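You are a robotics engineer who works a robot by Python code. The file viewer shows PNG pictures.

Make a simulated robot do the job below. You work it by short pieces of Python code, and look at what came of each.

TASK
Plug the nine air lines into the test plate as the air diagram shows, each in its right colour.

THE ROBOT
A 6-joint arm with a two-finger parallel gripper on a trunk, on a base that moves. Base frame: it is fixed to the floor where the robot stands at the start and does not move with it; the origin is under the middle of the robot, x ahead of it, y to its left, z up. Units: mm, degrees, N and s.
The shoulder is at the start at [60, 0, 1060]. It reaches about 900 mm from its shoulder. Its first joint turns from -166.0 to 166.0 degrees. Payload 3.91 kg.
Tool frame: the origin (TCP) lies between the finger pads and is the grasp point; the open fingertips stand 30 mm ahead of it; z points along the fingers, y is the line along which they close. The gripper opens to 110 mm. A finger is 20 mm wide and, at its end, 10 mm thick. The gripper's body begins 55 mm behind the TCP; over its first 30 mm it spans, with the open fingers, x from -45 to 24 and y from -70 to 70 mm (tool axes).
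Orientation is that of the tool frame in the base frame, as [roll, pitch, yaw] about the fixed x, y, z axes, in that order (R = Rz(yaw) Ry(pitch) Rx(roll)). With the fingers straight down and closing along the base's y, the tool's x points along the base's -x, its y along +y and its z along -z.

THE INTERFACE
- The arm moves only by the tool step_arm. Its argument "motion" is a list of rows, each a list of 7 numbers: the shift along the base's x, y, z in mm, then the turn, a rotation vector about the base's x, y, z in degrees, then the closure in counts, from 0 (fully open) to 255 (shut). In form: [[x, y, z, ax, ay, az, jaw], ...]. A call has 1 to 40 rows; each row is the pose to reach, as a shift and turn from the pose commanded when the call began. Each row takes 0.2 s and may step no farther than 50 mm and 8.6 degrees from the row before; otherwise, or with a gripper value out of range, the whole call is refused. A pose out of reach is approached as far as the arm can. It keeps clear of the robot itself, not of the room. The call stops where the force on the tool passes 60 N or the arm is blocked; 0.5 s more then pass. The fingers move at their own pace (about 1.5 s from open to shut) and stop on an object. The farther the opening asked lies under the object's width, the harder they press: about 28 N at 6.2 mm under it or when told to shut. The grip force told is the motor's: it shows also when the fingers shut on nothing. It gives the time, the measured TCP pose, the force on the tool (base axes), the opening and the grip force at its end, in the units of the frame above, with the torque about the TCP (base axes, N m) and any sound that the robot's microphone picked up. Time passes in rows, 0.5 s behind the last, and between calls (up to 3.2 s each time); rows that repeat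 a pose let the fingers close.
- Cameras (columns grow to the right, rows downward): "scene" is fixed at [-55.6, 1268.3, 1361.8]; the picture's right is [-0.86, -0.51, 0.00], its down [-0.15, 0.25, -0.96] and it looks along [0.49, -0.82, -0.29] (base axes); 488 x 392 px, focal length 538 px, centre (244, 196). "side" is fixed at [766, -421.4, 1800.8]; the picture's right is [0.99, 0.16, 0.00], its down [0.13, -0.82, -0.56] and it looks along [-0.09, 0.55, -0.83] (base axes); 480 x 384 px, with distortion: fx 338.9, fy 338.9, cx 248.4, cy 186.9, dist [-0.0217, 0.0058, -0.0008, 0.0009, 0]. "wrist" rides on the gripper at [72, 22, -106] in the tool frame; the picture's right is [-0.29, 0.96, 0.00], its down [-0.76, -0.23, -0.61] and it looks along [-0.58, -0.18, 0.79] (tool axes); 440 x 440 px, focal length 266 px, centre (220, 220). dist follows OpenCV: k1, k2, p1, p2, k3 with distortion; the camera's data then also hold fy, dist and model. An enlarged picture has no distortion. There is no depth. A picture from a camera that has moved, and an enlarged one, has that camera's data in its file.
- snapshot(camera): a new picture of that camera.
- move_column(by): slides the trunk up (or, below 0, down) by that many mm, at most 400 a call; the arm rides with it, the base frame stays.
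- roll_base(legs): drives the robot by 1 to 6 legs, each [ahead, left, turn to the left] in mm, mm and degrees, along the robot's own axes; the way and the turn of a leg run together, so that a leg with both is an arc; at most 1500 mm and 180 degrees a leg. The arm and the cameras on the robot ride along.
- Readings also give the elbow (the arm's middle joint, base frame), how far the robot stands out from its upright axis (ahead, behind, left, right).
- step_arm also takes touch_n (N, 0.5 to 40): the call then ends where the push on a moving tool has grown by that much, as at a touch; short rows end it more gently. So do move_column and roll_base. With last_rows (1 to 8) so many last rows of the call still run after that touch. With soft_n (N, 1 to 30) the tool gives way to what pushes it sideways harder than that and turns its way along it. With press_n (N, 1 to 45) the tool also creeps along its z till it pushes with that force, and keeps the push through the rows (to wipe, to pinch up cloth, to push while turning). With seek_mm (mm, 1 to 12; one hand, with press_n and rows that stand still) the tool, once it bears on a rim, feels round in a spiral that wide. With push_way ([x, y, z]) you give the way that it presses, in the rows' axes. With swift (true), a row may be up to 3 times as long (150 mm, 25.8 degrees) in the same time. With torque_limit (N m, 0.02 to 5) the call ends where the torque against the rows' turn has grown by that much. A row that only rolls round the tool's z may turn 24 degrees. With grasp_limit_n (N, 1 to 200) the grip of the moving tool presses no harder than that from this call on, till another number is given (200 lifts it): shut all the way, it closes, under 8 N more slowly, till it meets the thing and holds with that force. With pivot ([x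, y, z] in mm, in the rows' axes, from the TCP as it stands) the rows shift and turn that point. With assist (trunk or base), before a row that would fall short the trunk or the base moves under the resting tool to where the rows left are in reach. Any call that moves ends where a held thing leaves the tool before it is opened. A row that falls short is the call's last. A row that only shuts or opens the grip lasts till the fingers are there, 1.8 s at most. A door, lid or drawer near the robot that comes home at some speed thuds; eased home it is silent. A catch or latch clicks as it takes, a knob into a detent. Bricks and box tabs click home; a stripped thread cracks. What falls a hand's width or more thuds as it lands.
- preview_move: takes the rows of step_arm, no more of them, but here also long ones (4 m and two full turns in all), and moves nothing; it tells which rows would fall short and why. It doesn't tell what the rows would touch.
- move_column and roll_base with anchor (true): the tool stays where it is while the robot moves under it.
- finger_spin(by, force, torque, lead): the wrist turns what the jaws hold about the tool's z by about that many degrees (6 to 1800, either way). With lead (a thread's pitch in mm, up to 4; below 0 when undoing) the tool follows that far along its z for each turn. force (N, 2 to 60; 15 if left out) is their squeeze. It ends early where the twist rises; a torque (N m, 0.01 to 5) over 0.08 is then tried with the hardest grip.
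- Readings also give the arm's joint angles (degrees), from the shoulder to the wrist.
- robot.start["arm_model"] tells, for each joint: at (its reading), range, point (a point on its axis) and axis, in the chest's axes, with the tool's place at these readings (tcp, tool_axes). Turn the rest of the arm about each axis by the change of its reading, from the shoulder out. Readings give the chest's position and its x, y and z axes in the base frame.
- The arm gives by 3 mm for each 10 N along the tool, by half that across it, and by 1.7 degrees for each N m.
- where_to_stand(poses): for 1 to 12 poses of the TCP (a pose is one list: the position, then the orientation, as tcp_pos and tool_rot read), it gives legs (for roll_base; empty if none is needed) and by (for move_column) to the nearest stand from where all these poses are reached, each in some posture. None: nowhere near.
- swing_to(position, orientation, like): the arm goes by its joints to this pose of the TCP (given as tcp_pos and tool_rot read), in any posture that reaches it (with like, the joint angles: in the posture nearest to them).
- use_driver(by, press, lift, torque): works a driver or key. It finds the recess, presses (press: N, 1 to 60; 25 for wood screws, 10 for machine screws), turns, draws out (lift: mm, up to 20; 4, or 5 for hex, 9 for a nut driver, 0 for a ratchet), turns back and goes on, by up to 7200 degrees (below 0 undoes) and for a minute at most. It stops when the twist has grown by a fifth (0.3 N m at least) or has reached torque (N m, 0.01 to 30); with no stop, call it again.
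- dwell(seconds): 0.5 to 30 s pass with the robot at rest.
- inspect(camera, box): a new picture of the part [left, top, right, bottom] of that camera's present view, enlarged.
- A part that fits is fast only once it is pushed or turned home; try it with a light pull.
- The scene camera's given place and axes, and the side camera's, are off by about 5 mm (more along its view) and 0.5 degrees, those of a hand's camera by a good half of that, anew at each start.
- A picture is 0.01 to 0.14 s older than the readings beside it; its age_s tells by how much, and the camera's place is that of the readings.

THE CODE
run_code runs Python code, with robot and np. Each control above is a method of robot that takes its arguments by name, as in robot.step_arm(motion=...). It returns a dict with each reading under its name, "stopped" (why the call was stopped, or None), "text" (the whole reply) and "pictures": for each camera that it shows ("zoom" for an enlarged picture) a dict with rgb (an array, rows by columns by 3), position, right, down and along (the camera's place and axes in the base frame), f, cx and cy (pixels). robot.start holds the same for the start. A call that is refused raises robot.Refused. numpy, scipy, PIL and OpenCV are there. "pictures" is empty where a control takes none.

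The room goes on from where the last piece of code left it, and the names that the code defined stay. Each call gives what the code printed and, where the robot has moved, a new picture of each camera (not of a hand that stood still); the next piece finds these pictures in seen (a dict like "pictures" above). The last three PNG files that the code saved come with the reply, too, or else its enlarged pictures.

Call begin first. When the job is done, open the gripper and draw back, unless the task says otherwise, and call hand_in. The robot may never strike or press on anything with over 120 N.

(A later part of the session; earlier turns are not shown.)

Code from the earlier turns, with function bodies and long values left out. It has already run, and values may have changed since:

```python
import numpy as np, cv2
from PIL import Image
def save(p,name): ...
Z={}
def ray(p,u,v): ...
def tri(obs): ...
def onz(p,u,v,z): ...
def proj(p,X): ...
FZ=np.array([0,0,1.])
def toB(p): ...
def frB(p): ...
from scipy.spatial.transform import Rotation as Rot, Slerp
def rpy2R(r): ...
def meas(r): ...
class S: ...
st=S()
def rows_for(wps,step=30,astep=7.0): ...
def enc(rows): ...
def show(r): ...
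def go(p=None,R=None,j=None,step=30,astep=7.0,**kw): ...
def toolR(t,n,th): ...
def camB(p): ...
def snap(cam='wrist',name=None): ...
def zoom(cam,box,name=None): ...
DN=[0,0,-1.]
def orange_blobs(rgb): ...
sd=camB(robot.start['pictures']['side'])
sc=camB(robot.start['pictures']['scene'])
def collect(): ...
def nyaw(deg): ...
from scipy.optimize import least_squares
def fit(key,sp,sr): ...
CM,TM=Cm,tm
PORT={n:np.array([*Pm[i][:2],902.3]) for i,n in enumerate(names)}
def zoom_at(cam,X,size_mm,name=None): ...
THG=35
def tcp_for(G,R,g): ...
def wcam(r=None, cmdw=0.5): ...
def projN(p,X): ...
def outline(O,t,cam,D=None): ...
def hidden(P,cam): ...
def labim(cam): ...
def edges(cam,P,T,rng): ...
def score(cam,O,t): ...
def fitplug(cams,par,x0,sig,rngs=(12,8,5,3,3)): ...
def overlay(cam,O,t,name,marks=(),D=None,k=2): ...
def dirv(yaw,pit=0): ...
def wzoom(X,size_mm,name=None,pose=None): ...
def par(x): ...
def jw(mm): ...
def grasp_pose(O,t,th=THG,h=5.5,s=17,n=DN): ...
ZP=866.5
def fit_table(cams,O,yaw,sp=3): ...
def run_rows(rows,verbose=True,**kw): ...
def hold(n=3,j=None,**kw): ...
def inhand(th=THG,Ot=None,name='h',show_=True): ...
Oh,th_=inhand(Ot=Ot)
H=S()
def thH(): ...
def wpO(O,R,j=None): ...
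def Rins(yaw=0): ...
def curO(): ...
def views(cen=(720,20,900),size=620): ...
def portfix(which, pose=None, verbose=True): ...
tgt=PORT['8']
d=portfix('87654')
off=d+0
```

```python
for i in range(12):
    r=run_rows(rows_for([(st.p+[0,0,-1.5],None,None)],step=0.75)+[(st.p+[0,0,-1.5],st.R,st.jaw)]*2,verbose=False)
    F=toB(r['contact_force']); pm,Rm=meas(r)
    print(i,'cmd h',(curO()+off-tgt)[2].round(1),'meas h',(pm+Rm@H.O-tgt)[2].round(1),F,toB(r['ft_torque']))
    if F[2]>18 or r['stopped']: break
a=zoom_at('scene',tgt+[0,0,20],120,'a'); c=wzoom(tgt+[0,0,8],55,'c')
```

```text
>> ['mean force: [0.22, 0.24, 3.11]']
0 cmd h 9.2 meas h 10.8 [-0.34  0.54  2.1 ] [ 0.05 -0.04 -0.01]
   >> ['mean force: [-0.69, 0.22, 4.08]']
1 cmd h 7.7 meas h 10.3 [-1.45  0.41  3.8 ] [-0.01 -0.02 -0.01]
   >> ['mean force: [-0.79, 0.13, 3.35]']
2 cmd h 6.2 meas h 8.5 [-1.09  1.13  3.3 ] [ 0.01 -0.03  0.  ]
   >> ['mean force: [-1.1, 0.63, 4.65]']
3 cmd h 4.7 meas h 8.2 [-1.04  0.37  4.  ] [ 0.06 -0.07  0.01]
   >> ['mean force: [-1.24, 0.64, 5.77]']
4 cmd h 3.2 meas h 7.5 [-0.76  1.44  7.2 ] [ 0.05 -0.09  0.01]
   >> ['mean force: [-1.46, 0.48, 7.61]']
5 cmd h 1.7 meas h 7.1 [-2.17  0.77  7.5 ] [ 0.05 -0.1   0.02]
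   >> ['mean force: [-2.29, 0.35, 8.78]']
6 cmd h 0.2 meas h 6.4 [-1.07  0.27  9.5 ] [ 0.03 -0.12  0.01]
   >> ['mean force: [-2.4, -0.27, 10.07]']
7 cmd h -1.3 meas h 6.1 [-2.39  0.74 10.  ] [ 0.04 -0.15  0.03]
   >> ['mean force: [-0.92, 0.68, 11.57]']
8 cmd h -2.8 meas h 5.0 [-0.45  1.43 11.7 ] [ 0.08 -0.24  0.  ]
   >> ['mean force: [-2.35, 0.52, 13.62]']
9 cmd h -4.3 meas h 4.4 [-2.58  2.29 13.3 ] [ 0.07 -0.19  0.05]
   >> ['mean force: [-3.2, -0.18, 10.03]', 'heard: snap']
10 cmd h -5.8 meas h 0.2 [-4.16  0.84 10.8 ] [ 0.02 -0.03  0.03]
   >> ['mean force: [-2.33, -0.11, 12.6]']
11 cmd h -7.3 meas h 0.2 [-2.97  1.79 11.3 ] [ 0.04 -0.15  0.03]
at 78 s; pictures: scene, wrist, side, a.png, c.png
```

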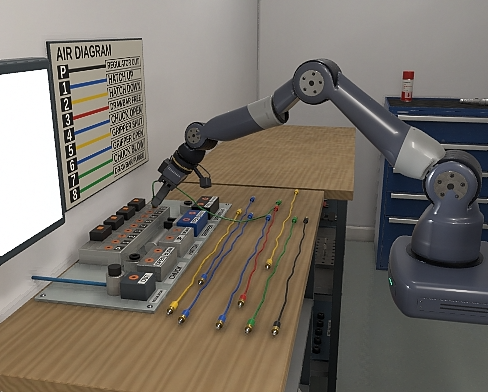

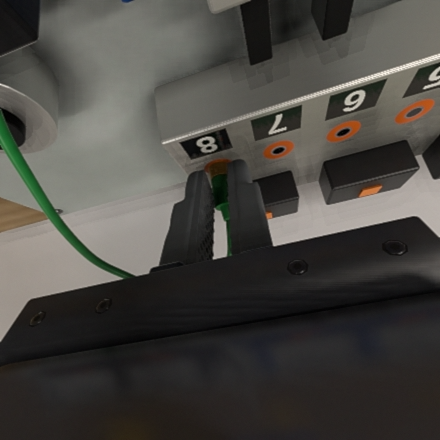

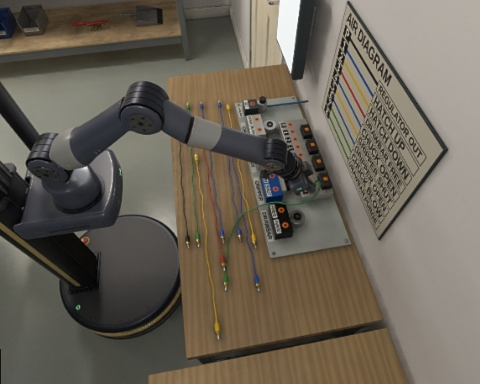

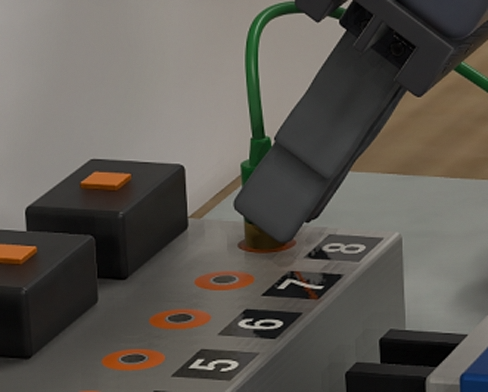

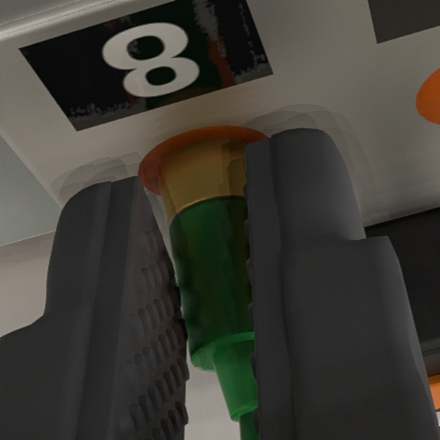

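```python
def to_h(h,tgt,off,step=1.5,n=2,**kw):
    p=st.p+[0,0,h-(curO()+off-tgt)[2]]
    r=run_rows(rows_for([(p,None,None)],step=step)+[(p,st.R,st.jaw)]*n,verbose=False,**kw)
    pm,Rm=meas(r); F=toB(r['contact_force']); hm=(pm+Rm@H.O-tgt)[2]
    print('  cmd h %.1f meas h %.1f'%((curO()+off-tgt)[2],hm),'F',F,'open',r['opening']); return r,hm,F
to_h(3,tgt,off); to_h(0,tgt,off)
hold(3,jw(21))
go(st.p-st.R[:,2]*25+[0,0,5],step=10)
go(st.p+[-60,0,70],step=20)
a=zoom_at('scene',tgt+[0,0,20],120,'c')
views((720,-150,900),560)
```

```text
>> ['mean force: [0.53, 0.31, -4.61]']
  cmd h 3.0 meas h 0.3 F [ 0.29  0.22 -5.3 ] open 11.8
   >> ['mean force: [-1.43, 0.1, 0.81]']
  cmd h 0.0 meas h 0.3 F [-0.97  0.56  3.6 ] open 11.8
t 82.9 p [ 870.18 -100.75  937.7 ] err [ 2.3   0.02 -0.31] rot [-0.    0.25  0.1 ] F [ 0.28 -0.1  -0.5 ] open 20.9 g 0.0 q [12.4, 62.4, 0.0, 48.5, 12.2, 35.8, -20.3] {}
   >> ['mean force: [-0.12, -0.08, 0.4]']
t 83.9 p [ 854.6  -101.92  964.8 ] err [ 0.93 -1.14  1.23] rot [-0.    0.25  0.1 ] F [ 0.42  0.59 -0.3 ] open 20.9 g 0.1 q [12.7, 57.9, 0.0, 52.3, 12.3, 36.5, -20.6] {}
t 85.3 p [ 796.2   -99.38 1034.5 ] err [2.53 1.4  0.93] rot [-0.    0.25  0.1 ] F [ 1.12  0.45 -0.5 ] open 20.9 g 0.1 q [14.0, 44.2, 0.0, 64.8, 13.1, 37.9, -22.0] {}
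at 85 s; pictures: scene, wrist, side, c.png, a.png, b.png
```

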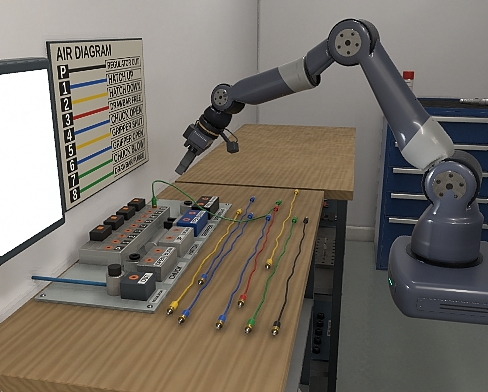

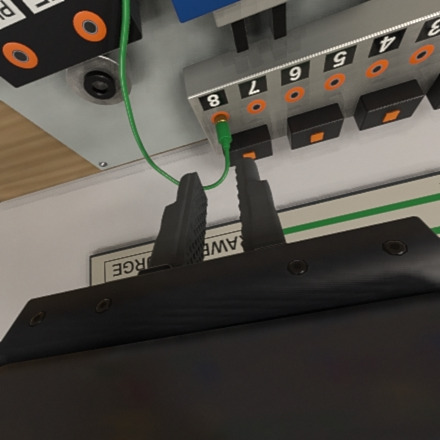

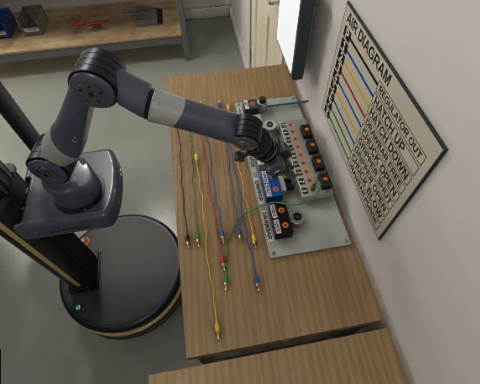

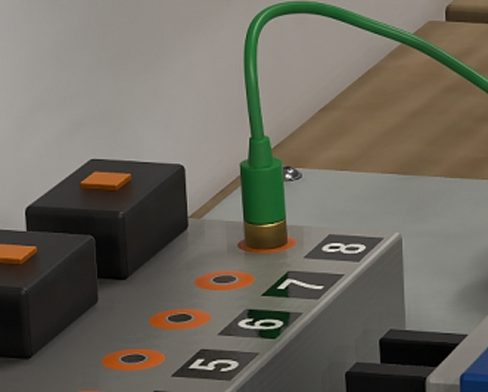

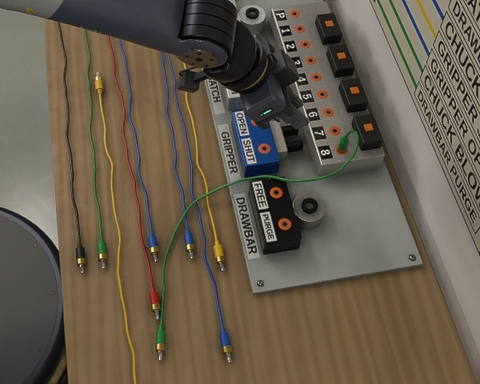

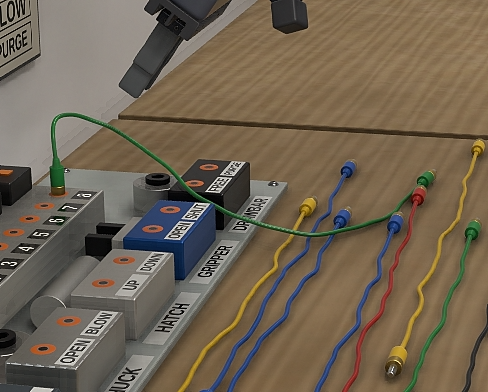

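```python
# refine the fixed cameras on the known ports
FIX={}
def calfix(cam,base,f,cx,cy,pts):
    M0=np.stack([base['right'],base['down'],base['along']],1); M0=Rot.from_matrix(M0).as_matrix()
    def mk(x):
        M=Rot.from_rotvec(np.radians(x[:3])).as_matrix()@M0
        return dict(position=base['position']+x[3:],right=M[:,0],down=M[:,1],along=M[:,2],f=f,cx=cx,cy=cy)
    def res(x):
        c=mk(x); return np.concatenate([(proj(c,X)-uv)/0.7 for X,uv in pts]+[x[:3]/0.5,x[3:]/6])
    s_=least_squares(res,np.zeros(6)); print(cam,s_.x,np.abs(s_.fun[:-6]).mean())
    c=mk(s_.x); FIX[cam]={k:c[k] for k in ['position','right','down','along']}
L=[('OUT',(154,40),(243,257)),('COPEN',(163,73),(276,219)),('CBLOW',(170,95),(297,198)),('UP',(179,129),(319,168)),('DOWN',(186,154),(335,152)),('GOPEN',(196,194),(357,128)),('GSHUT',(203,222),(371,115)),('FREE',(216,266),(390,93)),('PURGE',(225,298),(401,82)),('P',(234,85),(185,190)),('8',(282,223),(289,104))]
zs=zoom('side',[230,85,355,265]); zc=zoom('scene',[25,170,245,330])
calfix('side',sd,zs['f'],zs['cx'],zs['cy'],[(PORT[n],np.array(a)+0.5) for n,a,b in L])
calfix('scene',sc,zc['f'],zc['cx'],zc['cy'],[(PORT[n],np.array(b)+0.5) for n,a,b in L])
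def zoom(cam,box,name=None):
    r=robot.inspect(camera=cam,box=[float(x) for x in box]); p=camB(r['pictures']['zoom'])
    if cam in FIX: p.update(FIX[cam])
    if name: save(p,name+'.png'); Z[name]=p
    return p
Z['a'].update(FIX['side'])
def from_px(name,collar,back,z=ZP):
    A=onz(Z[name],*collar,z); B=onz(Z[name],*back,z); d=A-B
    return A,np.degrees(np.arctan2(d[1],d[0]))
print(from_px('a',(161,351),(161,328)))
def coarse(c,O,yaw,ra=10,ry=16,z=None):
    best=(-1,)
    for dy in np.arange(-ry,ry+1,4):
        t=dirv(yaw+dy)
        for da in np.arange(-ra,ra+.1,1.0):
            for db in np.arange(-ra,ra+.1,1.0):
                X=np.array([O[0]+da,O[1]+db,z or ZP]); s_=score(c,X,t)
                if s_>best[0]: best=(s_,X,yaw+dy)
    return best[1],best[2]
def locate(O,yaw,th=THG,via=(),back=45,up=55,name='c',ra=8,move=True,j=20):
    t=dirv(yaw); p,R,Ot,tt=grasp_pose([O[0],O[1],ZP],t,th)
    if move: run_rows(rows_for(list(via)+[(p-t*back+[0,0,up+45],R,jw(j)),(p-t*back+[0,0,up],R,jw(j))],step=30,astep=7.5))
    c=wzoom(np.array([O[0],O[1],ZP])-t*6,70,None,(st.p.copy(),st.R.copy()))
    X,y=coarse(c,O,yaw,ra); X,y,inf=fit_table([c],X,y,2); print('plug',X,round(y,1),inf)
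    overlay(c,X,dirv(y),name); return X,y
O,yaw=from_px('a',(161,351),(161,328))
O,yaw=locate(O,yaw,via=[([680,-150,1050],Rins(-45),jw(20))])
```

```text
side [ 0.08 -0.27  0.12 -0.18  5.13 -1.34] 0.47056459502660064
scene [ 0.18 -0.16  0.34 -4.6   2.22  1.18] 1.3319402143443655
(array([ 576.23, -346.2 ,  866.5 ]), np.float64(-97.989117393911))
t 91.4 p [ 588.09 -265.86  940.7 ] err [ 0.62  0.29 -0.7 ] rot [-0.08  0.18 -0.16] F [0.58 0.43 0.4 ] open 20.9 g 0.2 q [15.9, 49.8, 0.0, 85.2, -68.1, 61.0, -53.3] {}
plug [ 575.92 -345.02  866.39] -100.7 {'n': 61, 'inl': 0.82}
at 91 s; pictures: scene, wrist, side, c.png
```

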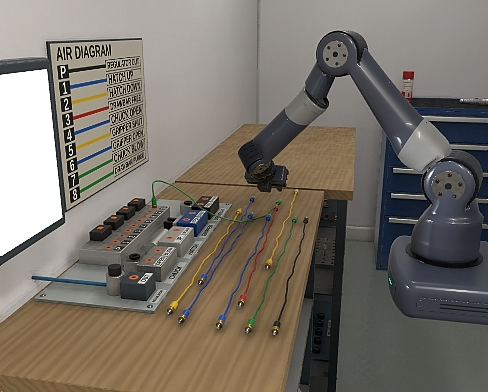

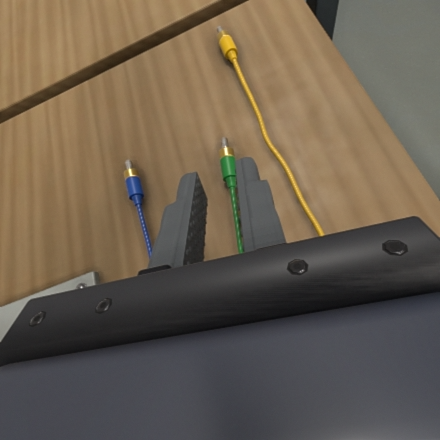

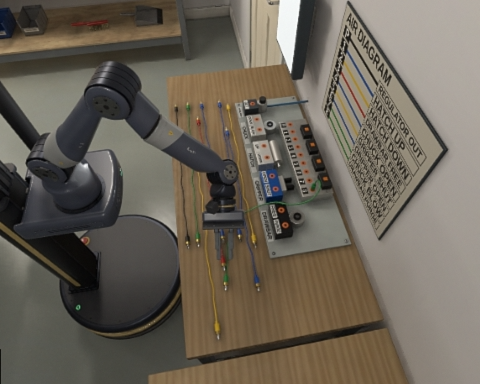

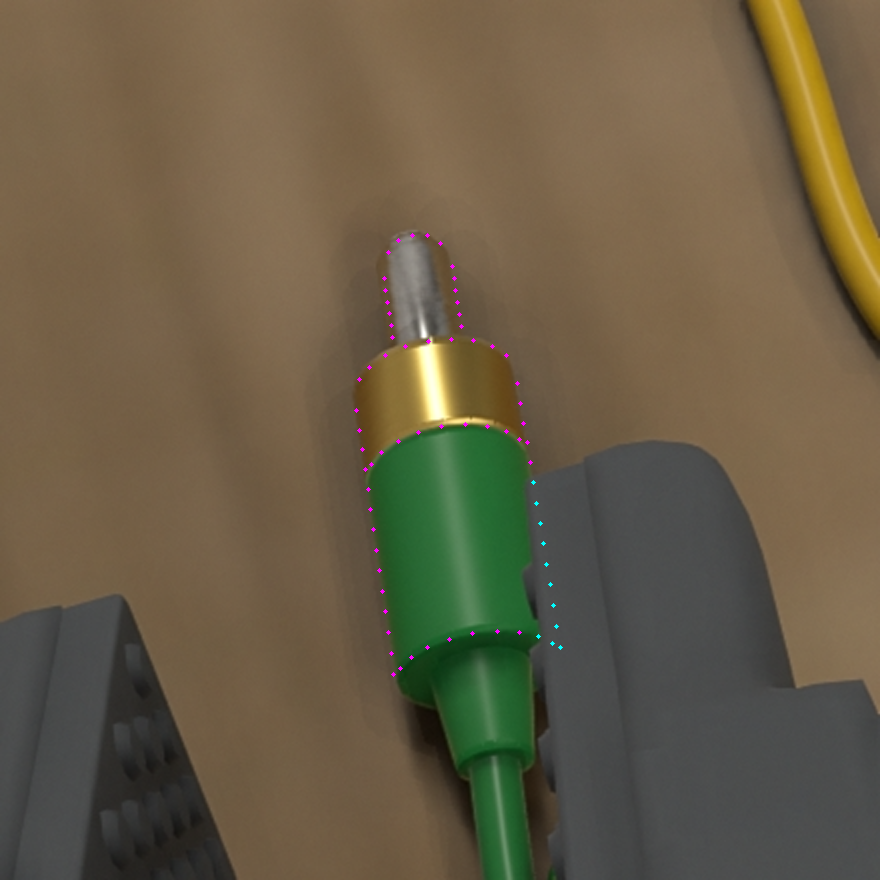

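```python
def pick(O,yaw,th=THG,j=20,lift=35):
    p,R,Ot,tt=grasp_pose([O[0],O[1],ZP],dirv(yaw),th)
    r=run_rows(rows_for([(p+[0,0,40],R,jw(j)),(p+[0,0,16],R,jw(j))],step=15),verbose=False,touch_n=6)
    if r['stopped']: show(r); return False
    c=wzoom(np.array(O)-dirv(yaw)*8,62,None,(st.p.copy(),st.R.copy())); O2,y2,inf=fit_table([c],O,yaw,2); print('refit',O2,round(y2,1),inf)
    if np.linalg.norm(O2-O)>3.5 or inf['inl']<0.6: overlay(c,O2,dirv(y2),'c'); print('doubtful'); return False
    yaw=(yaw+y2)/2
    p,R,Ot,tt=grasp_pose([O2[0],O2[1],ZP],dirv(yaw),th)
    r=go(p+[0,0,3],R,step=4,touch_n=3,verbose=False)
    if r['stopped']: show(r); print('early touch',st.p-p); return False
    r=go(p+[0,0,-3],R,step=0.5,touch_n=1.5,verbose=False); print('touch at',(st.p-p))
    if not r['stopped']: go(p,verbose=False)
    r=hold(4,255,verbose=False); print('open',r['opening'],'F',toB(r['contact_force']))
    r=go(st.p+[0,0,lift],step=12)
    H.O,H.t=inhand(th,Ot); return 10.5<r['opening']<13
print(pick(O,yaw))
```

```text
refit [ 576.65 -345.18  865.88] -100.3 {'n': 60, 'inl': 0.8}
STOP: stopped in row 12: the force on the tool changed by as much as was asked; the commanded pose now lies on the row's line, as far along as the tool got
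touch at [ 0.   0.  -0.9]
   >> ['mean force: [0.01, -0.23, 0.35]']
open 11.6 F [ 0.33  0.63 -0.8 ]
t 100.8 p [ 583.01 -309.25  920.7 ] err [-0.16  0.69  0.2 ] rot [ 0.22  0.08 -0.27] F [ 0.09 -0.35 -0.1 ] open 11.6 g 28.2 q [20.8, 53.9, 0.0, 81.2, -69.3, 59.3, -53.9] {}
inhand [ 5.15  0.32 39.7  34.98  0.55] {'n': 39, 'inl': 0.79}
True
at 101 s; pictures: scene, wrist, side, h.png
```

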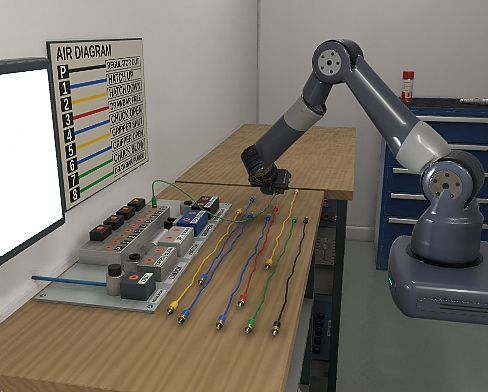

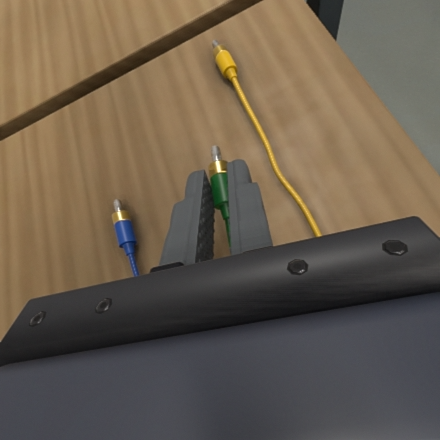

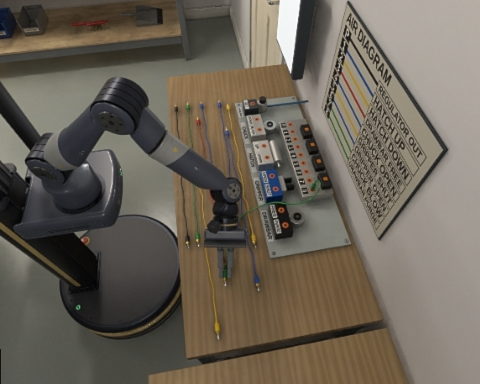

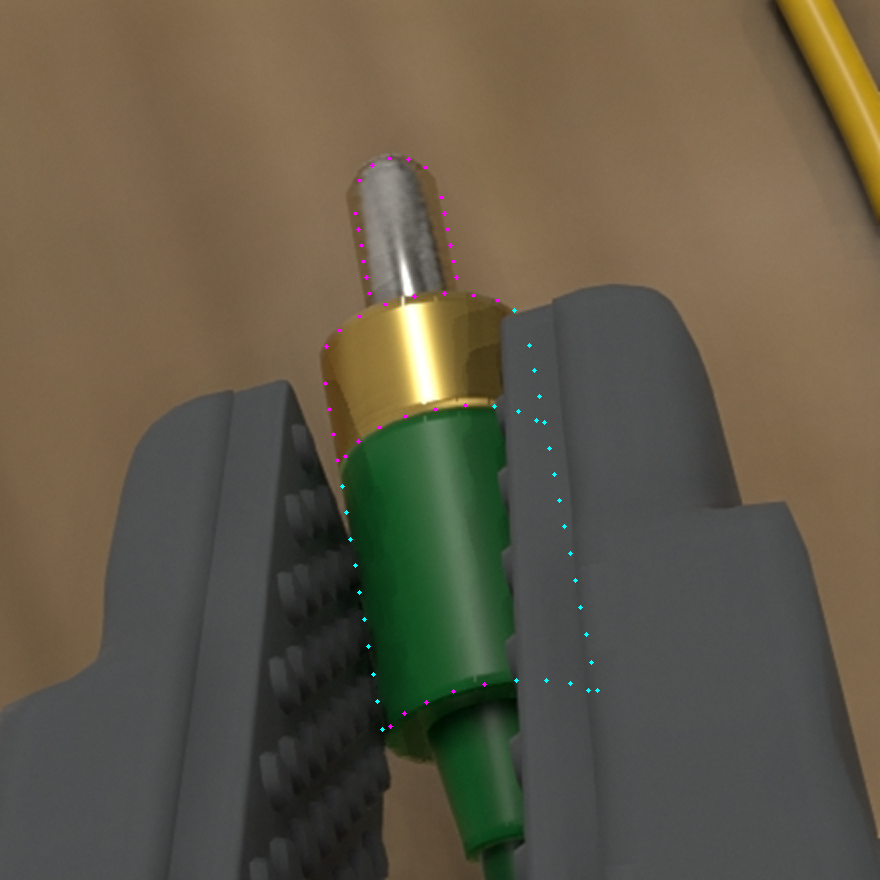

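```python
def inhand(th=THG,Ot=None,name='h',show_=True,sb=0.35,sa=2):
    pose=(st.p.copy(),st.R.copy()); Ot=np.array(Ot,float); c_,s_=np.cos(np.radians(th)),np.sin(np.radians(th))
    tt=np.array([s_,0,c_]); nn=np.array([-c_,0,s_])
    c=wzoom(pose[0]+pose[1]@(Ot-6*tt),55,None,pose)
    def loc(x):
        a,b=np.radians(x[3:5]); t=np.array([np.sin(a)*np.cos(b),np.sin(b),np.cos(a)*np.cos(b)]); return x[0]*tt+x[2]*nn+[0,x[1],0],t
    def par(x):
        o,t=loc(x); return pose[0]+pose[1]@o,pose[1]@t
    x,inf=fitplug([c],par,[Ot@tt,0.15,Ot@nn,th,0],[sa,0.3,sb,2,1],rngs=(16,12,8,5,3,3))
    if show_: overlay(c,*par(x),name,k=1)
    H.cam=c; H.inf=inf
    print('inhand',x,inf); return loc(x)
H.O,H.t=inhand(THG,[4.26,0,40.77])
Rh=toolR(dirv(-100,-45),DN,thH())
run_rows(rows_for([wpO([600,-360,960],st.R),wpO([700,-430,985],Rh),wpO([790,-460,985],Rins(-20))],step=20,astep=6))
views((760,-250,900),560)
```

```text
inhand [36.21  0.12 19.7  35.76  0.62] {'n': 39, 'inl': 0.79}
t 103.6 p [ 696.03 -412.18 1023.  ] err [-74.96  41.03   2.06] rot [-27.48  46.95  93.57] F [ 0.5  -0.39  0.1 ] open 11.6 g 28.0 q [36.0, 74.5, 0.0, 4.0, -10.9, 95.7, -118.0] {}
   >> ['out of reach, approached as far as the arm can: row 12 (row 12: joint 3 at its end (1 is at the shoulder); short by 10.0 mm and 3.0 degrees)']
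at 104 s; pictures: scene, wrist, side, h.png, a.png, b.png
```

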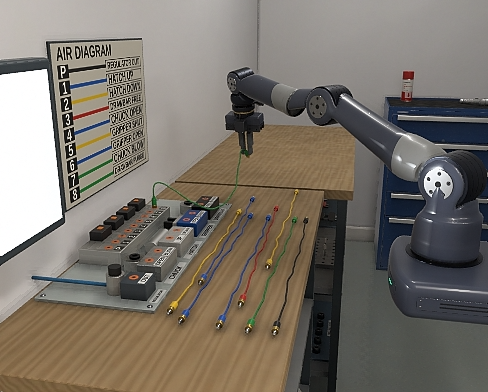

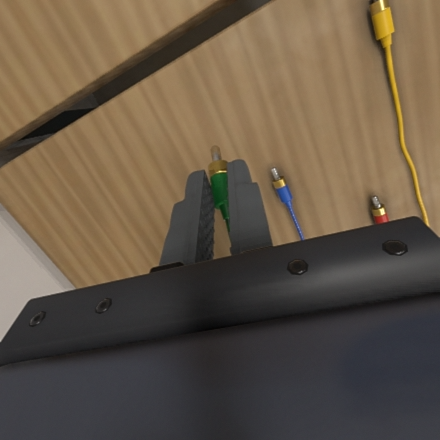

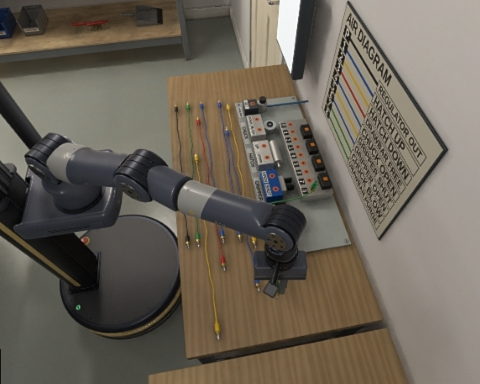

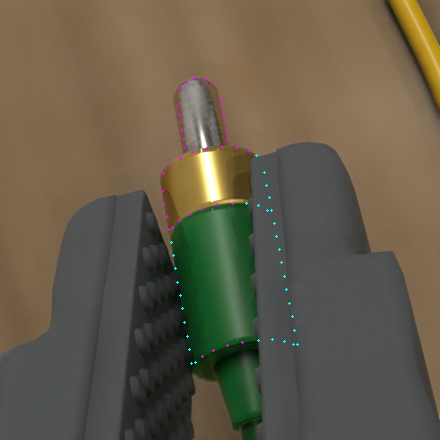

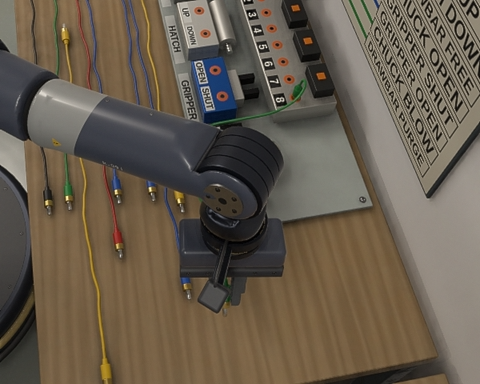

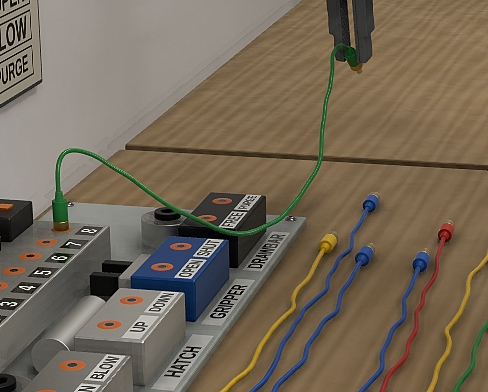

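```python
SH=toB([79.8,61.3,1060])+[60,0,0]; print(SH)
_rr=run_rows
def run_rows(rows,verbose=True,**kw):
    dm=max(np.linalg.norm(p-205*R[:,2]-SH) for p,R,j in rows[2:] or rows)
    if dm>697: raise RuntimeError('reach %.0f'%dm)
    r=None
    while rows:
        ch,rows=rows[:40],rows[40:]
        r=_rr(ch,verbose=verbose and not rows,**kw)
        if 'out of reach' in r['text'] or 'short by' in r['text']:
            st.p,st.R=meas(r); raise RuntimeError('fell short')
        if r['stopped']: break
    return r
st.p,st.R=meas(st.last); print(curO(),np.linalg.norm(st.p-205*st.R[:,2]-SH))
def Rflat(yaw,pit=0): return toolR(dirv(yaw,pit),DN,thH())
run_rows(rows_for([wpO([720,-460,1010],Rflat(-75,-15)),wpO([810,-540,1000],Rflat(-50)),wpO([820,-540,935],Rflat(-45))],step=20,astep=6))
views((760,-280,900),560)
```

```text
[ 155.69   31.15 1060.  ]
[ 693.8  -425.24  983.97] 697.2063730154041
t 107.5 p [ 796.56 -513.87  953.2 ] err [ 1.89  0.63 -1.98] rot [-0.09  0.15 -0.34] F [ 0.59 -0.42  0.8 ] open 11.6 g 27.3 q [39.1, 78.1, 0.0, 22.3, -11.8, 26.0, -165.9] {}
at 107 s; pictures: scene, wrist, side, a.png, b.png
```

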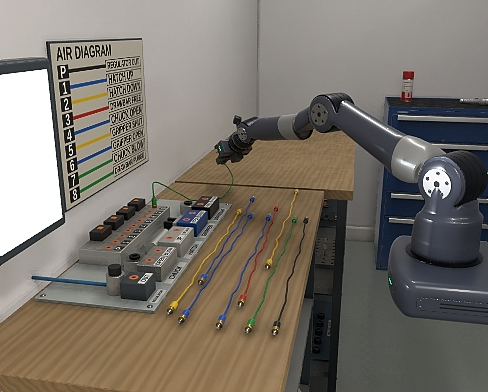

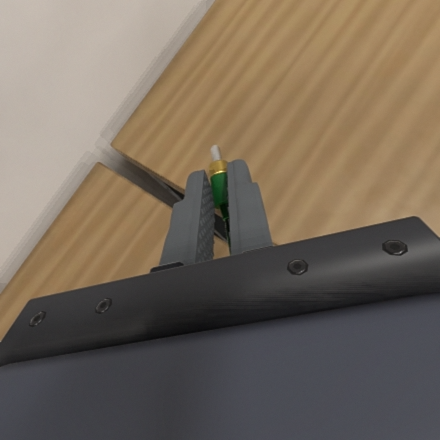

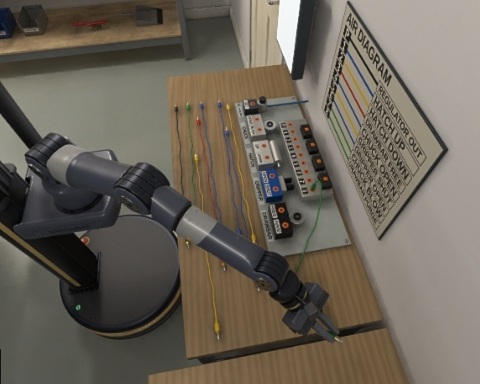

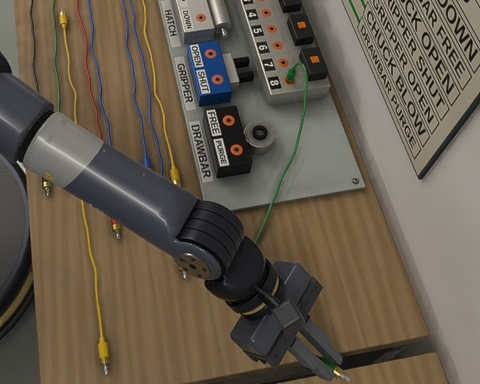

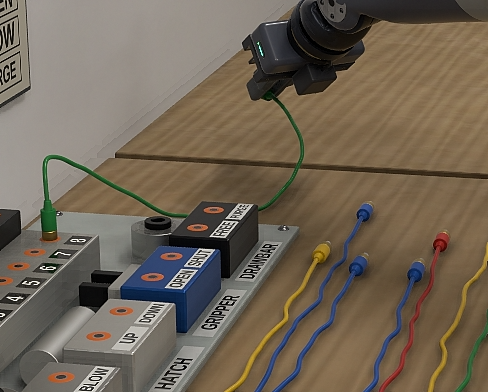

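```python
def preview(rows):
    k=max(1,int(np.ceil(len(rows)/40))); rr=rows[::-1][::k][::-1]
    t=robot.preview_move(motion=enc(rr))['text']; return t
tgt=PORT['PURGE']
rows=rows_for([wpO([770,-490,955],Rflat(-85,-5)),wpO([775,-380,970],Rins(35)),wpO([780,-290,965],Rins(0)),wpO(tgt+[0,0,50],Rins()),wpO(tgt+[0,0,24],Rins())],step=20,astep=6)
print(preview(rows))
```

```text
would fall short: row 10, 11, 12, 13, 14, 15, 16, 17, 18, 19, 20, 21, 22, 23, 24, 25 (row 10: joint 3 at its end (1 is at the shoulder); short by 2.0 mm and 3.0 degrees; another posture of the arm reaches the last pose; with assist the robot looks for a place from which the rows are in reach)
at 107 s; pictures: scene, wrist, side
```

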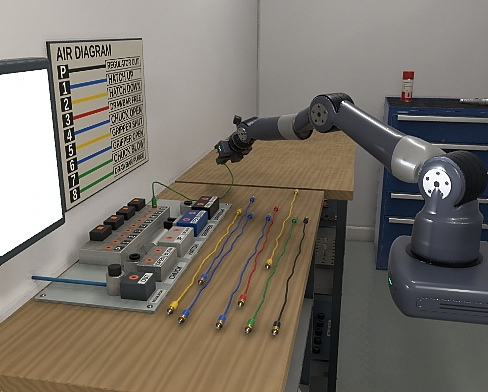

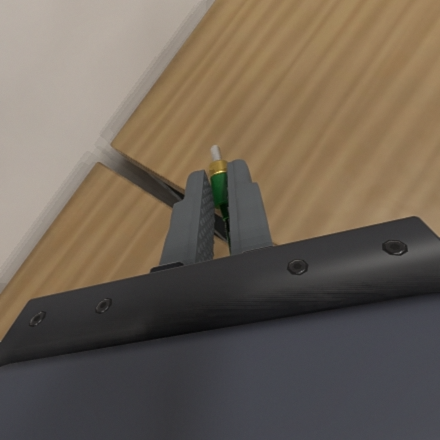

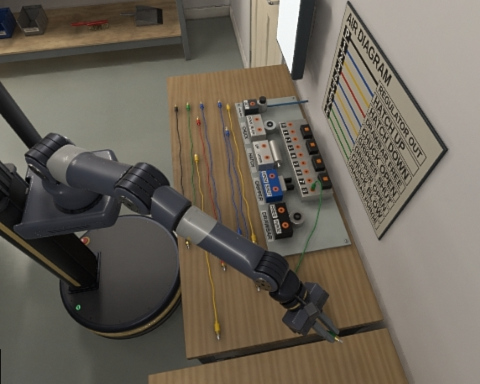

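```python
L1,L2=366.6,337.0
def ik(p,R):
    d=p-205*R[:,2]-SH; D=np.linalg.norm(d); az=np.arctan2(d[1],d[0]); r_=np.hypot(d[0],d[1])
    c=(D*D-L1*L1-L2*L2)/(2*L1*L2); q4=np.arccos(np.clip(c,-1,1)); q2=np.arctan2(r_,d[2])-np.arctan2(L2*np.sin(q4),L1+L2*np.cos(q4))
    h=np.array([np.cos(az),np.sin(az),0]); y=np.array([-np.sin(az),np.cos(az),0]); f=h*np.sin(q2+q4)+FZ*np.cos(q2+q4)
    z=R[:,2]; q6=np.arccos(np.clip(z@f,-1,1)); y2=np.cross(f,z); y2/=np.linalg.norm(y2)
    q5=np.arctan2(np.cross(y,y2)@f,y@y2); q7=np.arctan2(np.cross(y2,R[:,1])@z,y2@R[:,1])
    return np.r_[np.degrees([-az,q2,q4,q5,q6,q7]),D]
print(ik(st.p,st.R),st.last['joint angles'])
def check(rows,verbose=False):
    Q=np.array([ik(p,R) for p,R,j in [(st.p,st.R,0)]+rows]); dq=np.abs(np.diff(Q[:,:6],axis=0)).max()
    ok=Q[1:,6].max()<696 and np.abs(Q[1:,5]).max()<169 and np.abs(Q[:,3]).max()<160 and Q[:,4].max()<113 and Q[:,2].max()<150 and dq<28
    if verbose or not ok: print('check',ok,'min',Q.min(0).round(),'max',Q.max(0).round(),'dq',round(dq,1))
    return ok
def move(wps,step=22,astep=6,**kw):
    rows=rows_for(wps,step,astep)
    if not check(rows): raise RuntimeError('path')
    return run_rows(rows,**kw)
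wps=[wpO([745,-470,945],Rflat(-85,-5)),wpO([715,-370,955],Rins(15)),wpO([770,-290,960],Rins(0)),wpO(tgt+[0,0,45],Rins()),wpO(tgt+[0,0,24],Rins())]
check(rows_for(wps,22,6),True)
move(wps)
views((760,-280,900),560)
```

```text
[  39.38   72.95   32.98  -13.14   20.45 -164.37  674.7 ] [39.1, 78.1, 0.0, 22.3, -11.8, 26.0, -165.9]
check True min [  27.   43.   33.  -53.   20. -164.  541.] max [ 46.  73.  80.  38.  64. -51. 675.] dq 19.7
t 115.1 p [ 754.94 -208.99  960.2 ] err [-0.51 -0.47 -2.04] rot [0.24 0.06 0.08] F [-0.12 -1.55  0.2 ] open 11.5 g 28.0 q [26.5, 49.6, 0.0, 69.7, 30.4, 31.6, -48.5] {}
at 115 s; pictures: scene, wrist, side, a.png, b.png
```

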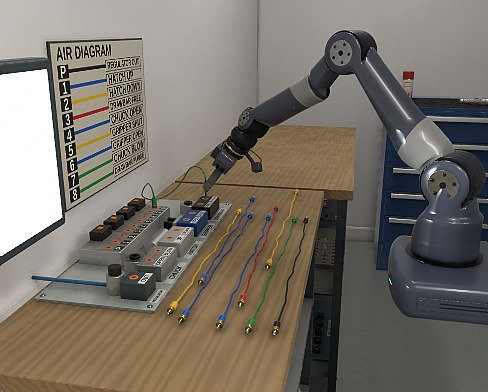

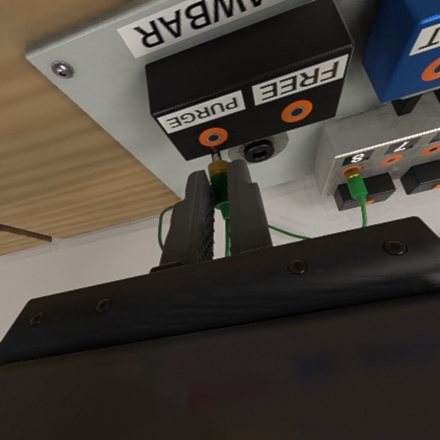

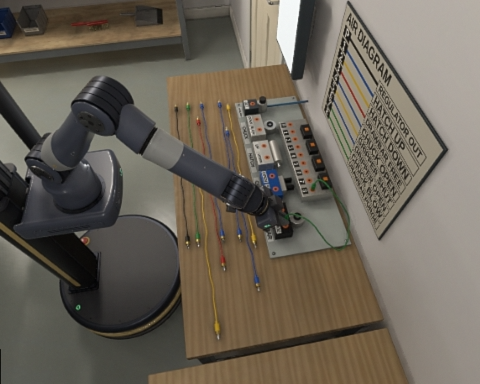

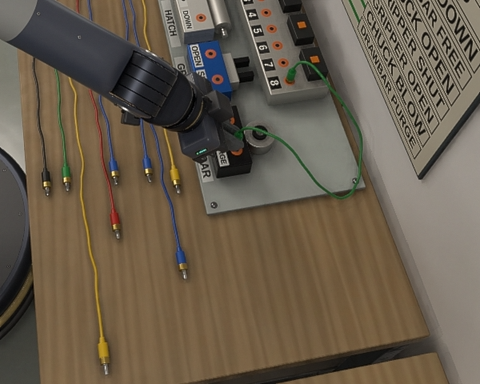

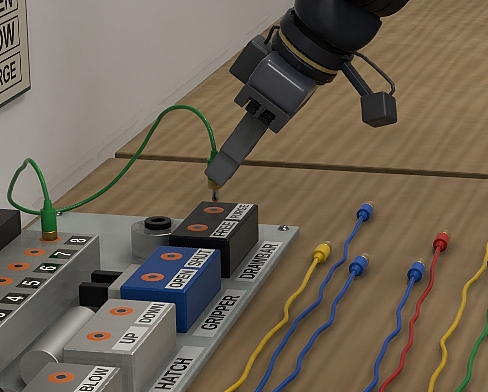

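```python
L1,L2=365.2,337.4
def ik(p,R):
    d=p-205*R[:,2]-SH; D=np.linalg.norm(d); az=np.arctan2(d[1],d[0]); r_=np.hypot(d[0],d[1])
    c=(D*D-L1*L1-L2*L2)/(2*L1*L2); q4=np.arccos(np.clip(c,-1,1)); q2=np.arctan2(r_,d[2])-np.arctan2(L2*np.sin(q4),L1+L2*np.cos(q4))
    q2+=np.radians(4.7); q4-=np.radians(9.8)
    h=np.array([np.cos(az),np.sin(az),0]); y=np.array([-np.sin(az),np.cos(az),0]); f=h*np.sin(q2+q4)+FZ*np.cos(q2+q4)
    z=R[:,2]; q6=np.arccos(np.clip(z@f,-1,1)); y2=np.cross(f,z); y2/=np.linalg.norm(y2)
    q5=np.arctan2(np.cross(y,y2)@f,y@y2); q7=np.arctan2(np.cross(y2,R[:,1])@z,y2@R[:,1])
    return np.r_[np.degrees([-az,q2,q4,q5,q6,q7]),D]
print(ik(st.p,st.R),st.last['joint angles'])
DONE={'8':'green'}
def free_near(n,k=6):
    return sorted([m for m in PORT if m not in DONE],key=lambda m:np.linalg.norm(PORT[m]-PORT[n]))[:k]
def side_by_side(ims,name):
    h=max(i.shape[0] for i in ims)
    Image.fromarray(np.concatenate([np.pad(np.asarray(i).astype(np.uint8),((0,h-i.shape[0]),(0,4),(0,0))) for i in ims],1)).save(name+'.png')
def align(n,h=17):
    tgt=PORT[n]; H.off=portfix(free_near(n))
    H.O,H.t=inhand(H.th,H.O0,show_=False)
    tip=curO()+H.off+st.R@H.t*8-tgt; print('stem offset',tip[:2],'h',(curO()+H.off-tgt)[2].round(1))
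    go(st.p+[-tip[0],-tip[1],h-(curO()+H.off-tgt)[2]],step=4,verbose=False)
    return look(n)
def look(n,name='c'):
    tgt=PORT[n]
    a=zoom_at('scene',tgt+[0,0,20],110); c=wzoom(tgt+[0,0,10],55,None,(st.p+H.off,st.R.copy()))
    side_by_side([a['rgb'],overlay(c,curO()+H.off,st.R@H.t,None,marks=[tgt],k=1)],name)
def feel(n):
    tgt=PORT[n]; h0=(curO()+H.off-tgt)[2]
    r=go(st.p+[0,0,7-h0],step=0.8,touch_n=3,verbose=False); pm,Rm=meas(r)
    h=(curO()+H.off-tgt)[2]; print('felt at h',round(h,1),'F',toB(r['contact_force'])); return h
def push(n,deep=-7):
    tgt=PORT[n]; snapd=False
    for h in (4,deep,deep-3):
        r,hm,F=to_h(h,tgt,H.off,step=1.0,n=3); snapd|='snap' in r['text']
        if h==4 and hm>11.3: print('not going in'); to_h(17,tgt,H.off); return False
        if snapd: break
    r,hm,F=to_h(3,tgt,H.off,n=3); ok=snapd and F[2]<-2.5
    to_h(0,tgt,H.off); print('SEATED' if ok else 'NOT SURE',n); return ok
def release(n,col,back=(-60,0,70)):
    hold(3,jw(20),verbose=False); DONE[n]=col
    go(st.p-st.R[:,2]*25+[0,0,5],step=10,verbose=False,touch_n=5)
    r=go(st.p+back,step=20,touch_n=5)
H.th=THG; H.O0=np.array([4.26,0,40.77])
align('PURGE'); h=feel('PURGE'); look('PURGE','d')
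```

```text
[ 26.53  49.59  69.61  29.93  31.54 -48.2  540.85] [26.5, 49.6, 0.0, 69.7, 30.4, 31.6, -48.5]
portfix ['PURGE', 'FREE', '7'] [-1.7   0.02 -2.21] res [ 0.3 -2.3 -0.3  0.5  0.   2.5]
inhand [36.63 -0.15 19.77 37.44 -0.2 ] {'n': 36, 'inl': 0.94}
stem offset [-1.86 -0.29] h 21.4
STOP: stopped in row 11: the force on the tool changed by as much as was asked; the commanded pose now lies on the row's line, as far along as the tool got
felt at h 9.1 F [-2.29 -0.46 -0.8 ]
at 118 s; pictures: scene, wrist, side, c.png, d.png
```

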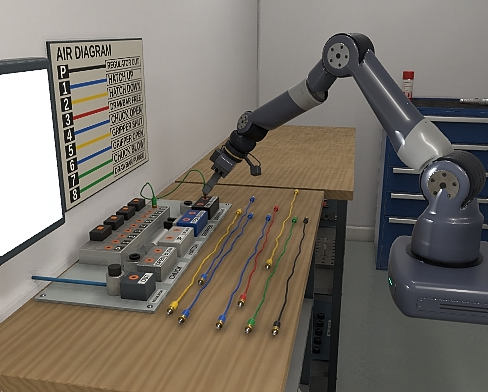

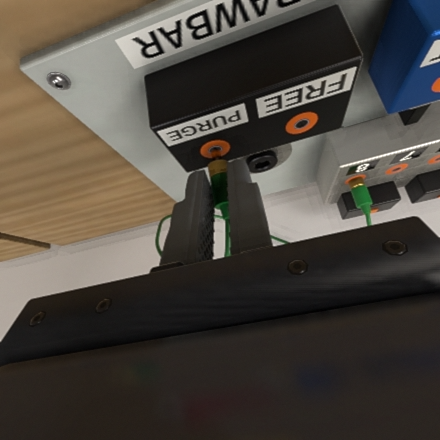

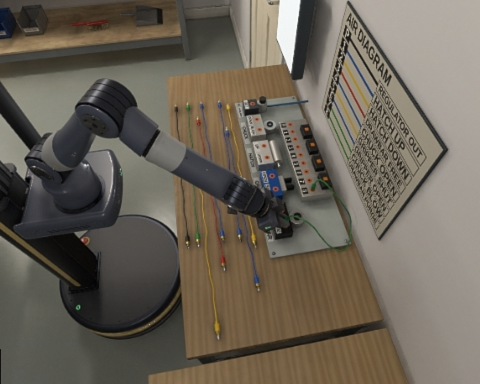

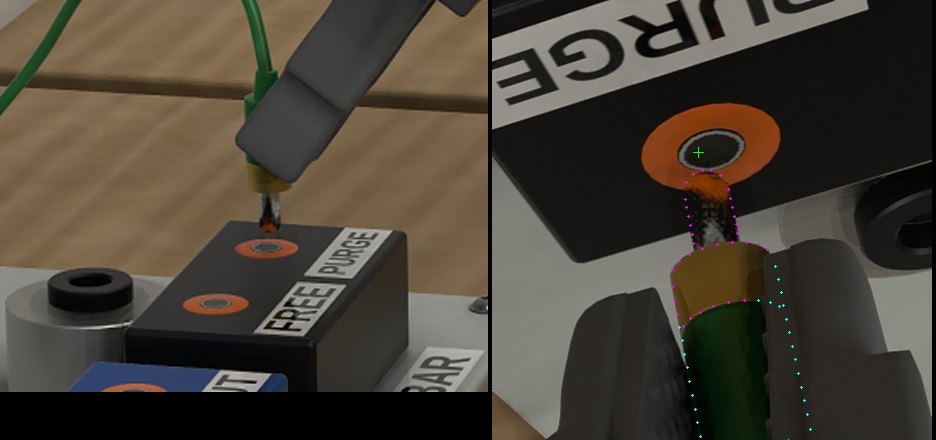

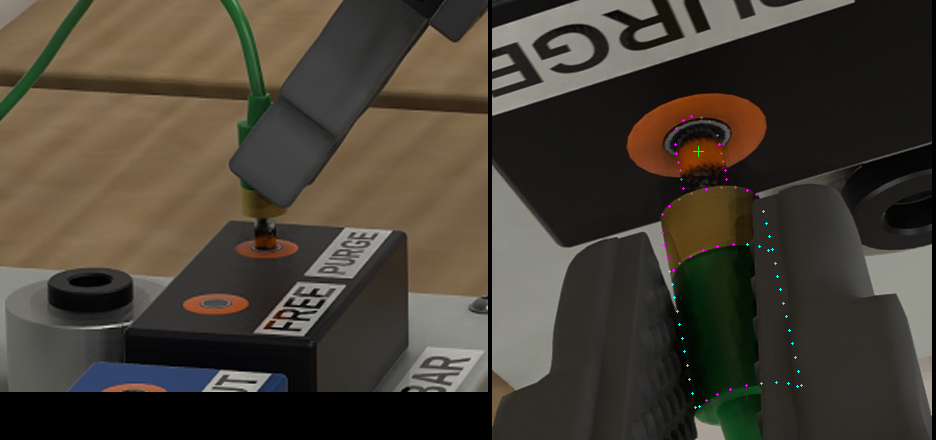

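```python
def push(n,deep=-7):
    tgt=PORT[n]; snapd=False
    for h in (3,deep,deep-2.5,deep-5):
        r,hm,F=to_h(h,tgt,H.off,step=1.0,n=3); snapd|='snap' in r['text']
        if h==3 and hm>11.5: print('not going in'); to_h(17,tgt,H.off); return False
        if snapd or F[2]>22: break
    r,hm,F=to_h(3.5,tgt,H.off,n=3); ok=snapd and F[2]<-2.0
    to_h(0,tgt,H.off); print('SEATED' if ok else 'NOT SURE',n); return ok
if push('PURGE'):
    release('PURGE','green')
zoom_at('scene',PORT['PURGE']+[0,0,20],110,'c'); views((720,0,900),760)
```

```text
>> ['mean force: [-3.39, 0.03, 4.46]']
  cmd h 3.0 meas h 8.7 F [-2.    1.56  4.5 ] open 11.5
   >> ['mean force: [-4.37, 0.13, 9.76]', 'heard: snap']
  cmd h -7.0 meas h 2.3 F [-3.8   1.24 11.  ] open 11.5
   >> ['mean force: [-0.83, 0.05, -9.67]']
  cmd h 3.5 meas h 1.8 F [ -0.37   0.45 -10.2 ] open 11.5
   >> ['mean force: [-5.22, 0.71, -2.77]']
  cmd h 0.0 meas h 2.0 F [-4.61  2.27 -1.6 ] open 11.5
SEATED PURGE
   >> ['mean force: [-0.75, 0.25, -1.2]']
t 133.5 p [ 682.23 -207.01 1038.1 ] err [-0.47  1.23  1.94] rot [-0.   -0.14 -0.1 ] F [-0.18  0.38 -0.2 ] open 19.5 g 0.1 q [30.3, 34.6, 0.0, 81.2, 30.2, 36.1, -50.4] {}
at 134 s; pictures: scene, wrist, side, c.png, a.png, b.png
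```

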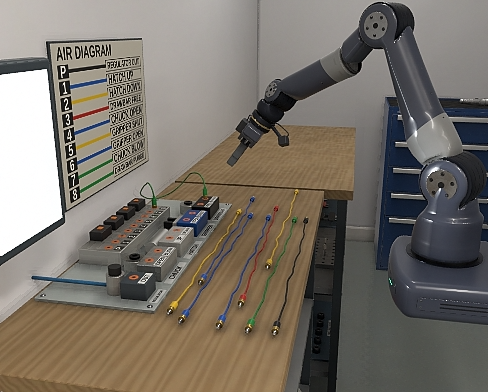

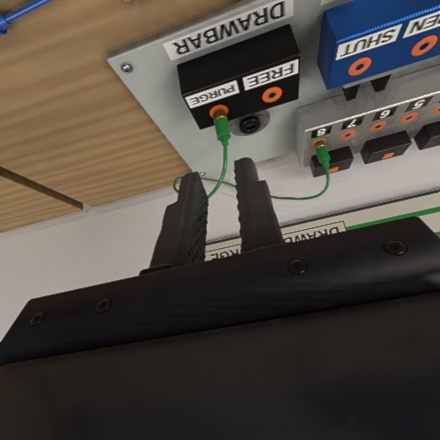

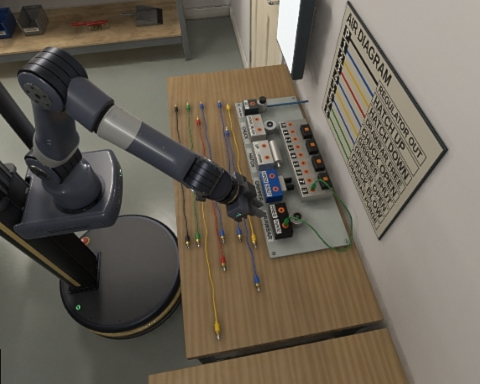

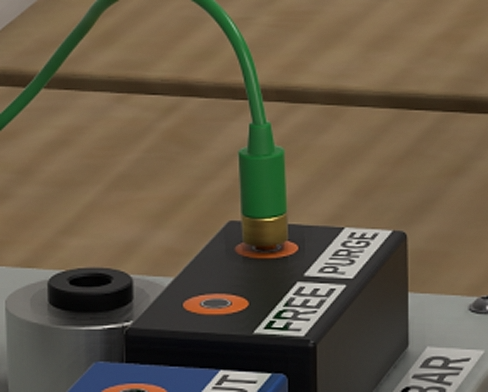

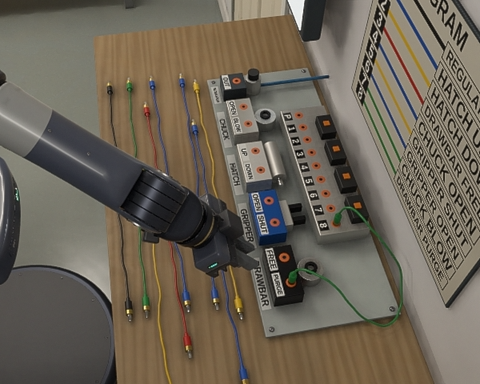

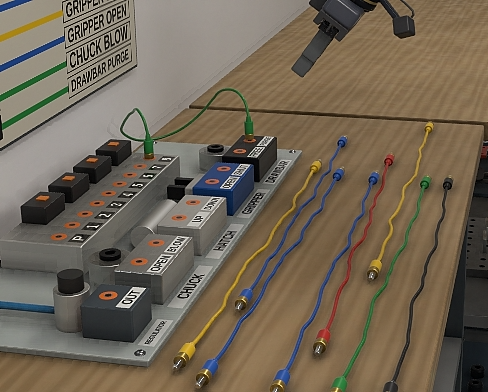

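```python
def gapview(n,dist=25):
    R=toolR(DN,nyaw(0),35); move([(PORT[n]+[-dist-15,0,45]-R@H.O0,R,jw(45))],verbose=False)
    off=portfix(free_near(n),verbose=True)
    c=wzoom(PORT[n]+[0,0,12],50,None,(st.p+off,st.R.copy()))
    par=lambda x:(PORT[n]+[x[0],x[1],x[2]],dirv(x[3],-90+x[4]))
    def par(x):
        t=np.array([x[3],x[4],-1.]); return PORT[n]+np.array(x[:3]),t/np.linalg.norm(t)
    x,inf=fitplug([c],par,[0,0,1,0,0],[0.3,0.5,2,0.03,0.03]); print(n,x,inf)
    return np.asarray(c['rgb'])
a=gapview('PURGE'); go(st.p+[0,0,50],verbose=False); move([(st.p+[60,105,0],None,None)],verbose=False); b=gapview('8')
side_by_side([a,b],'c')
side_by_side([zoom_at('scene',PORT['PURGE']+[0,0,15],60)['rgb'],zoom_at('scene',PORT['8']+[0,0,15],60)['rgb']],'d')
```

```text
portfix ['FREE', 'GSHUT', '7', '6'] [-2.02 -0.03 -1.37] res [ 0.2 -1.  -0.8 -0.2  0.3  0.8  0.6  0.8]
PURGE [ 0.2  -0.28  1.73  0.02  0.  ] {'n': 48, 'inl': 0.83}
portfix ['7', '6', '5', 'FREE'] [0.21 0.16 0.36] res [-0.2  0.9 -0.2  0.4 -0.2  0.6  0.3 -1.1]
8 [ 0.07 -0.01  0.16 -0.01 -0.  ] {'n': 59, 'inl': 0.93}
at 138 s; pictures: scene, wrist, side, c.png, d.png
```

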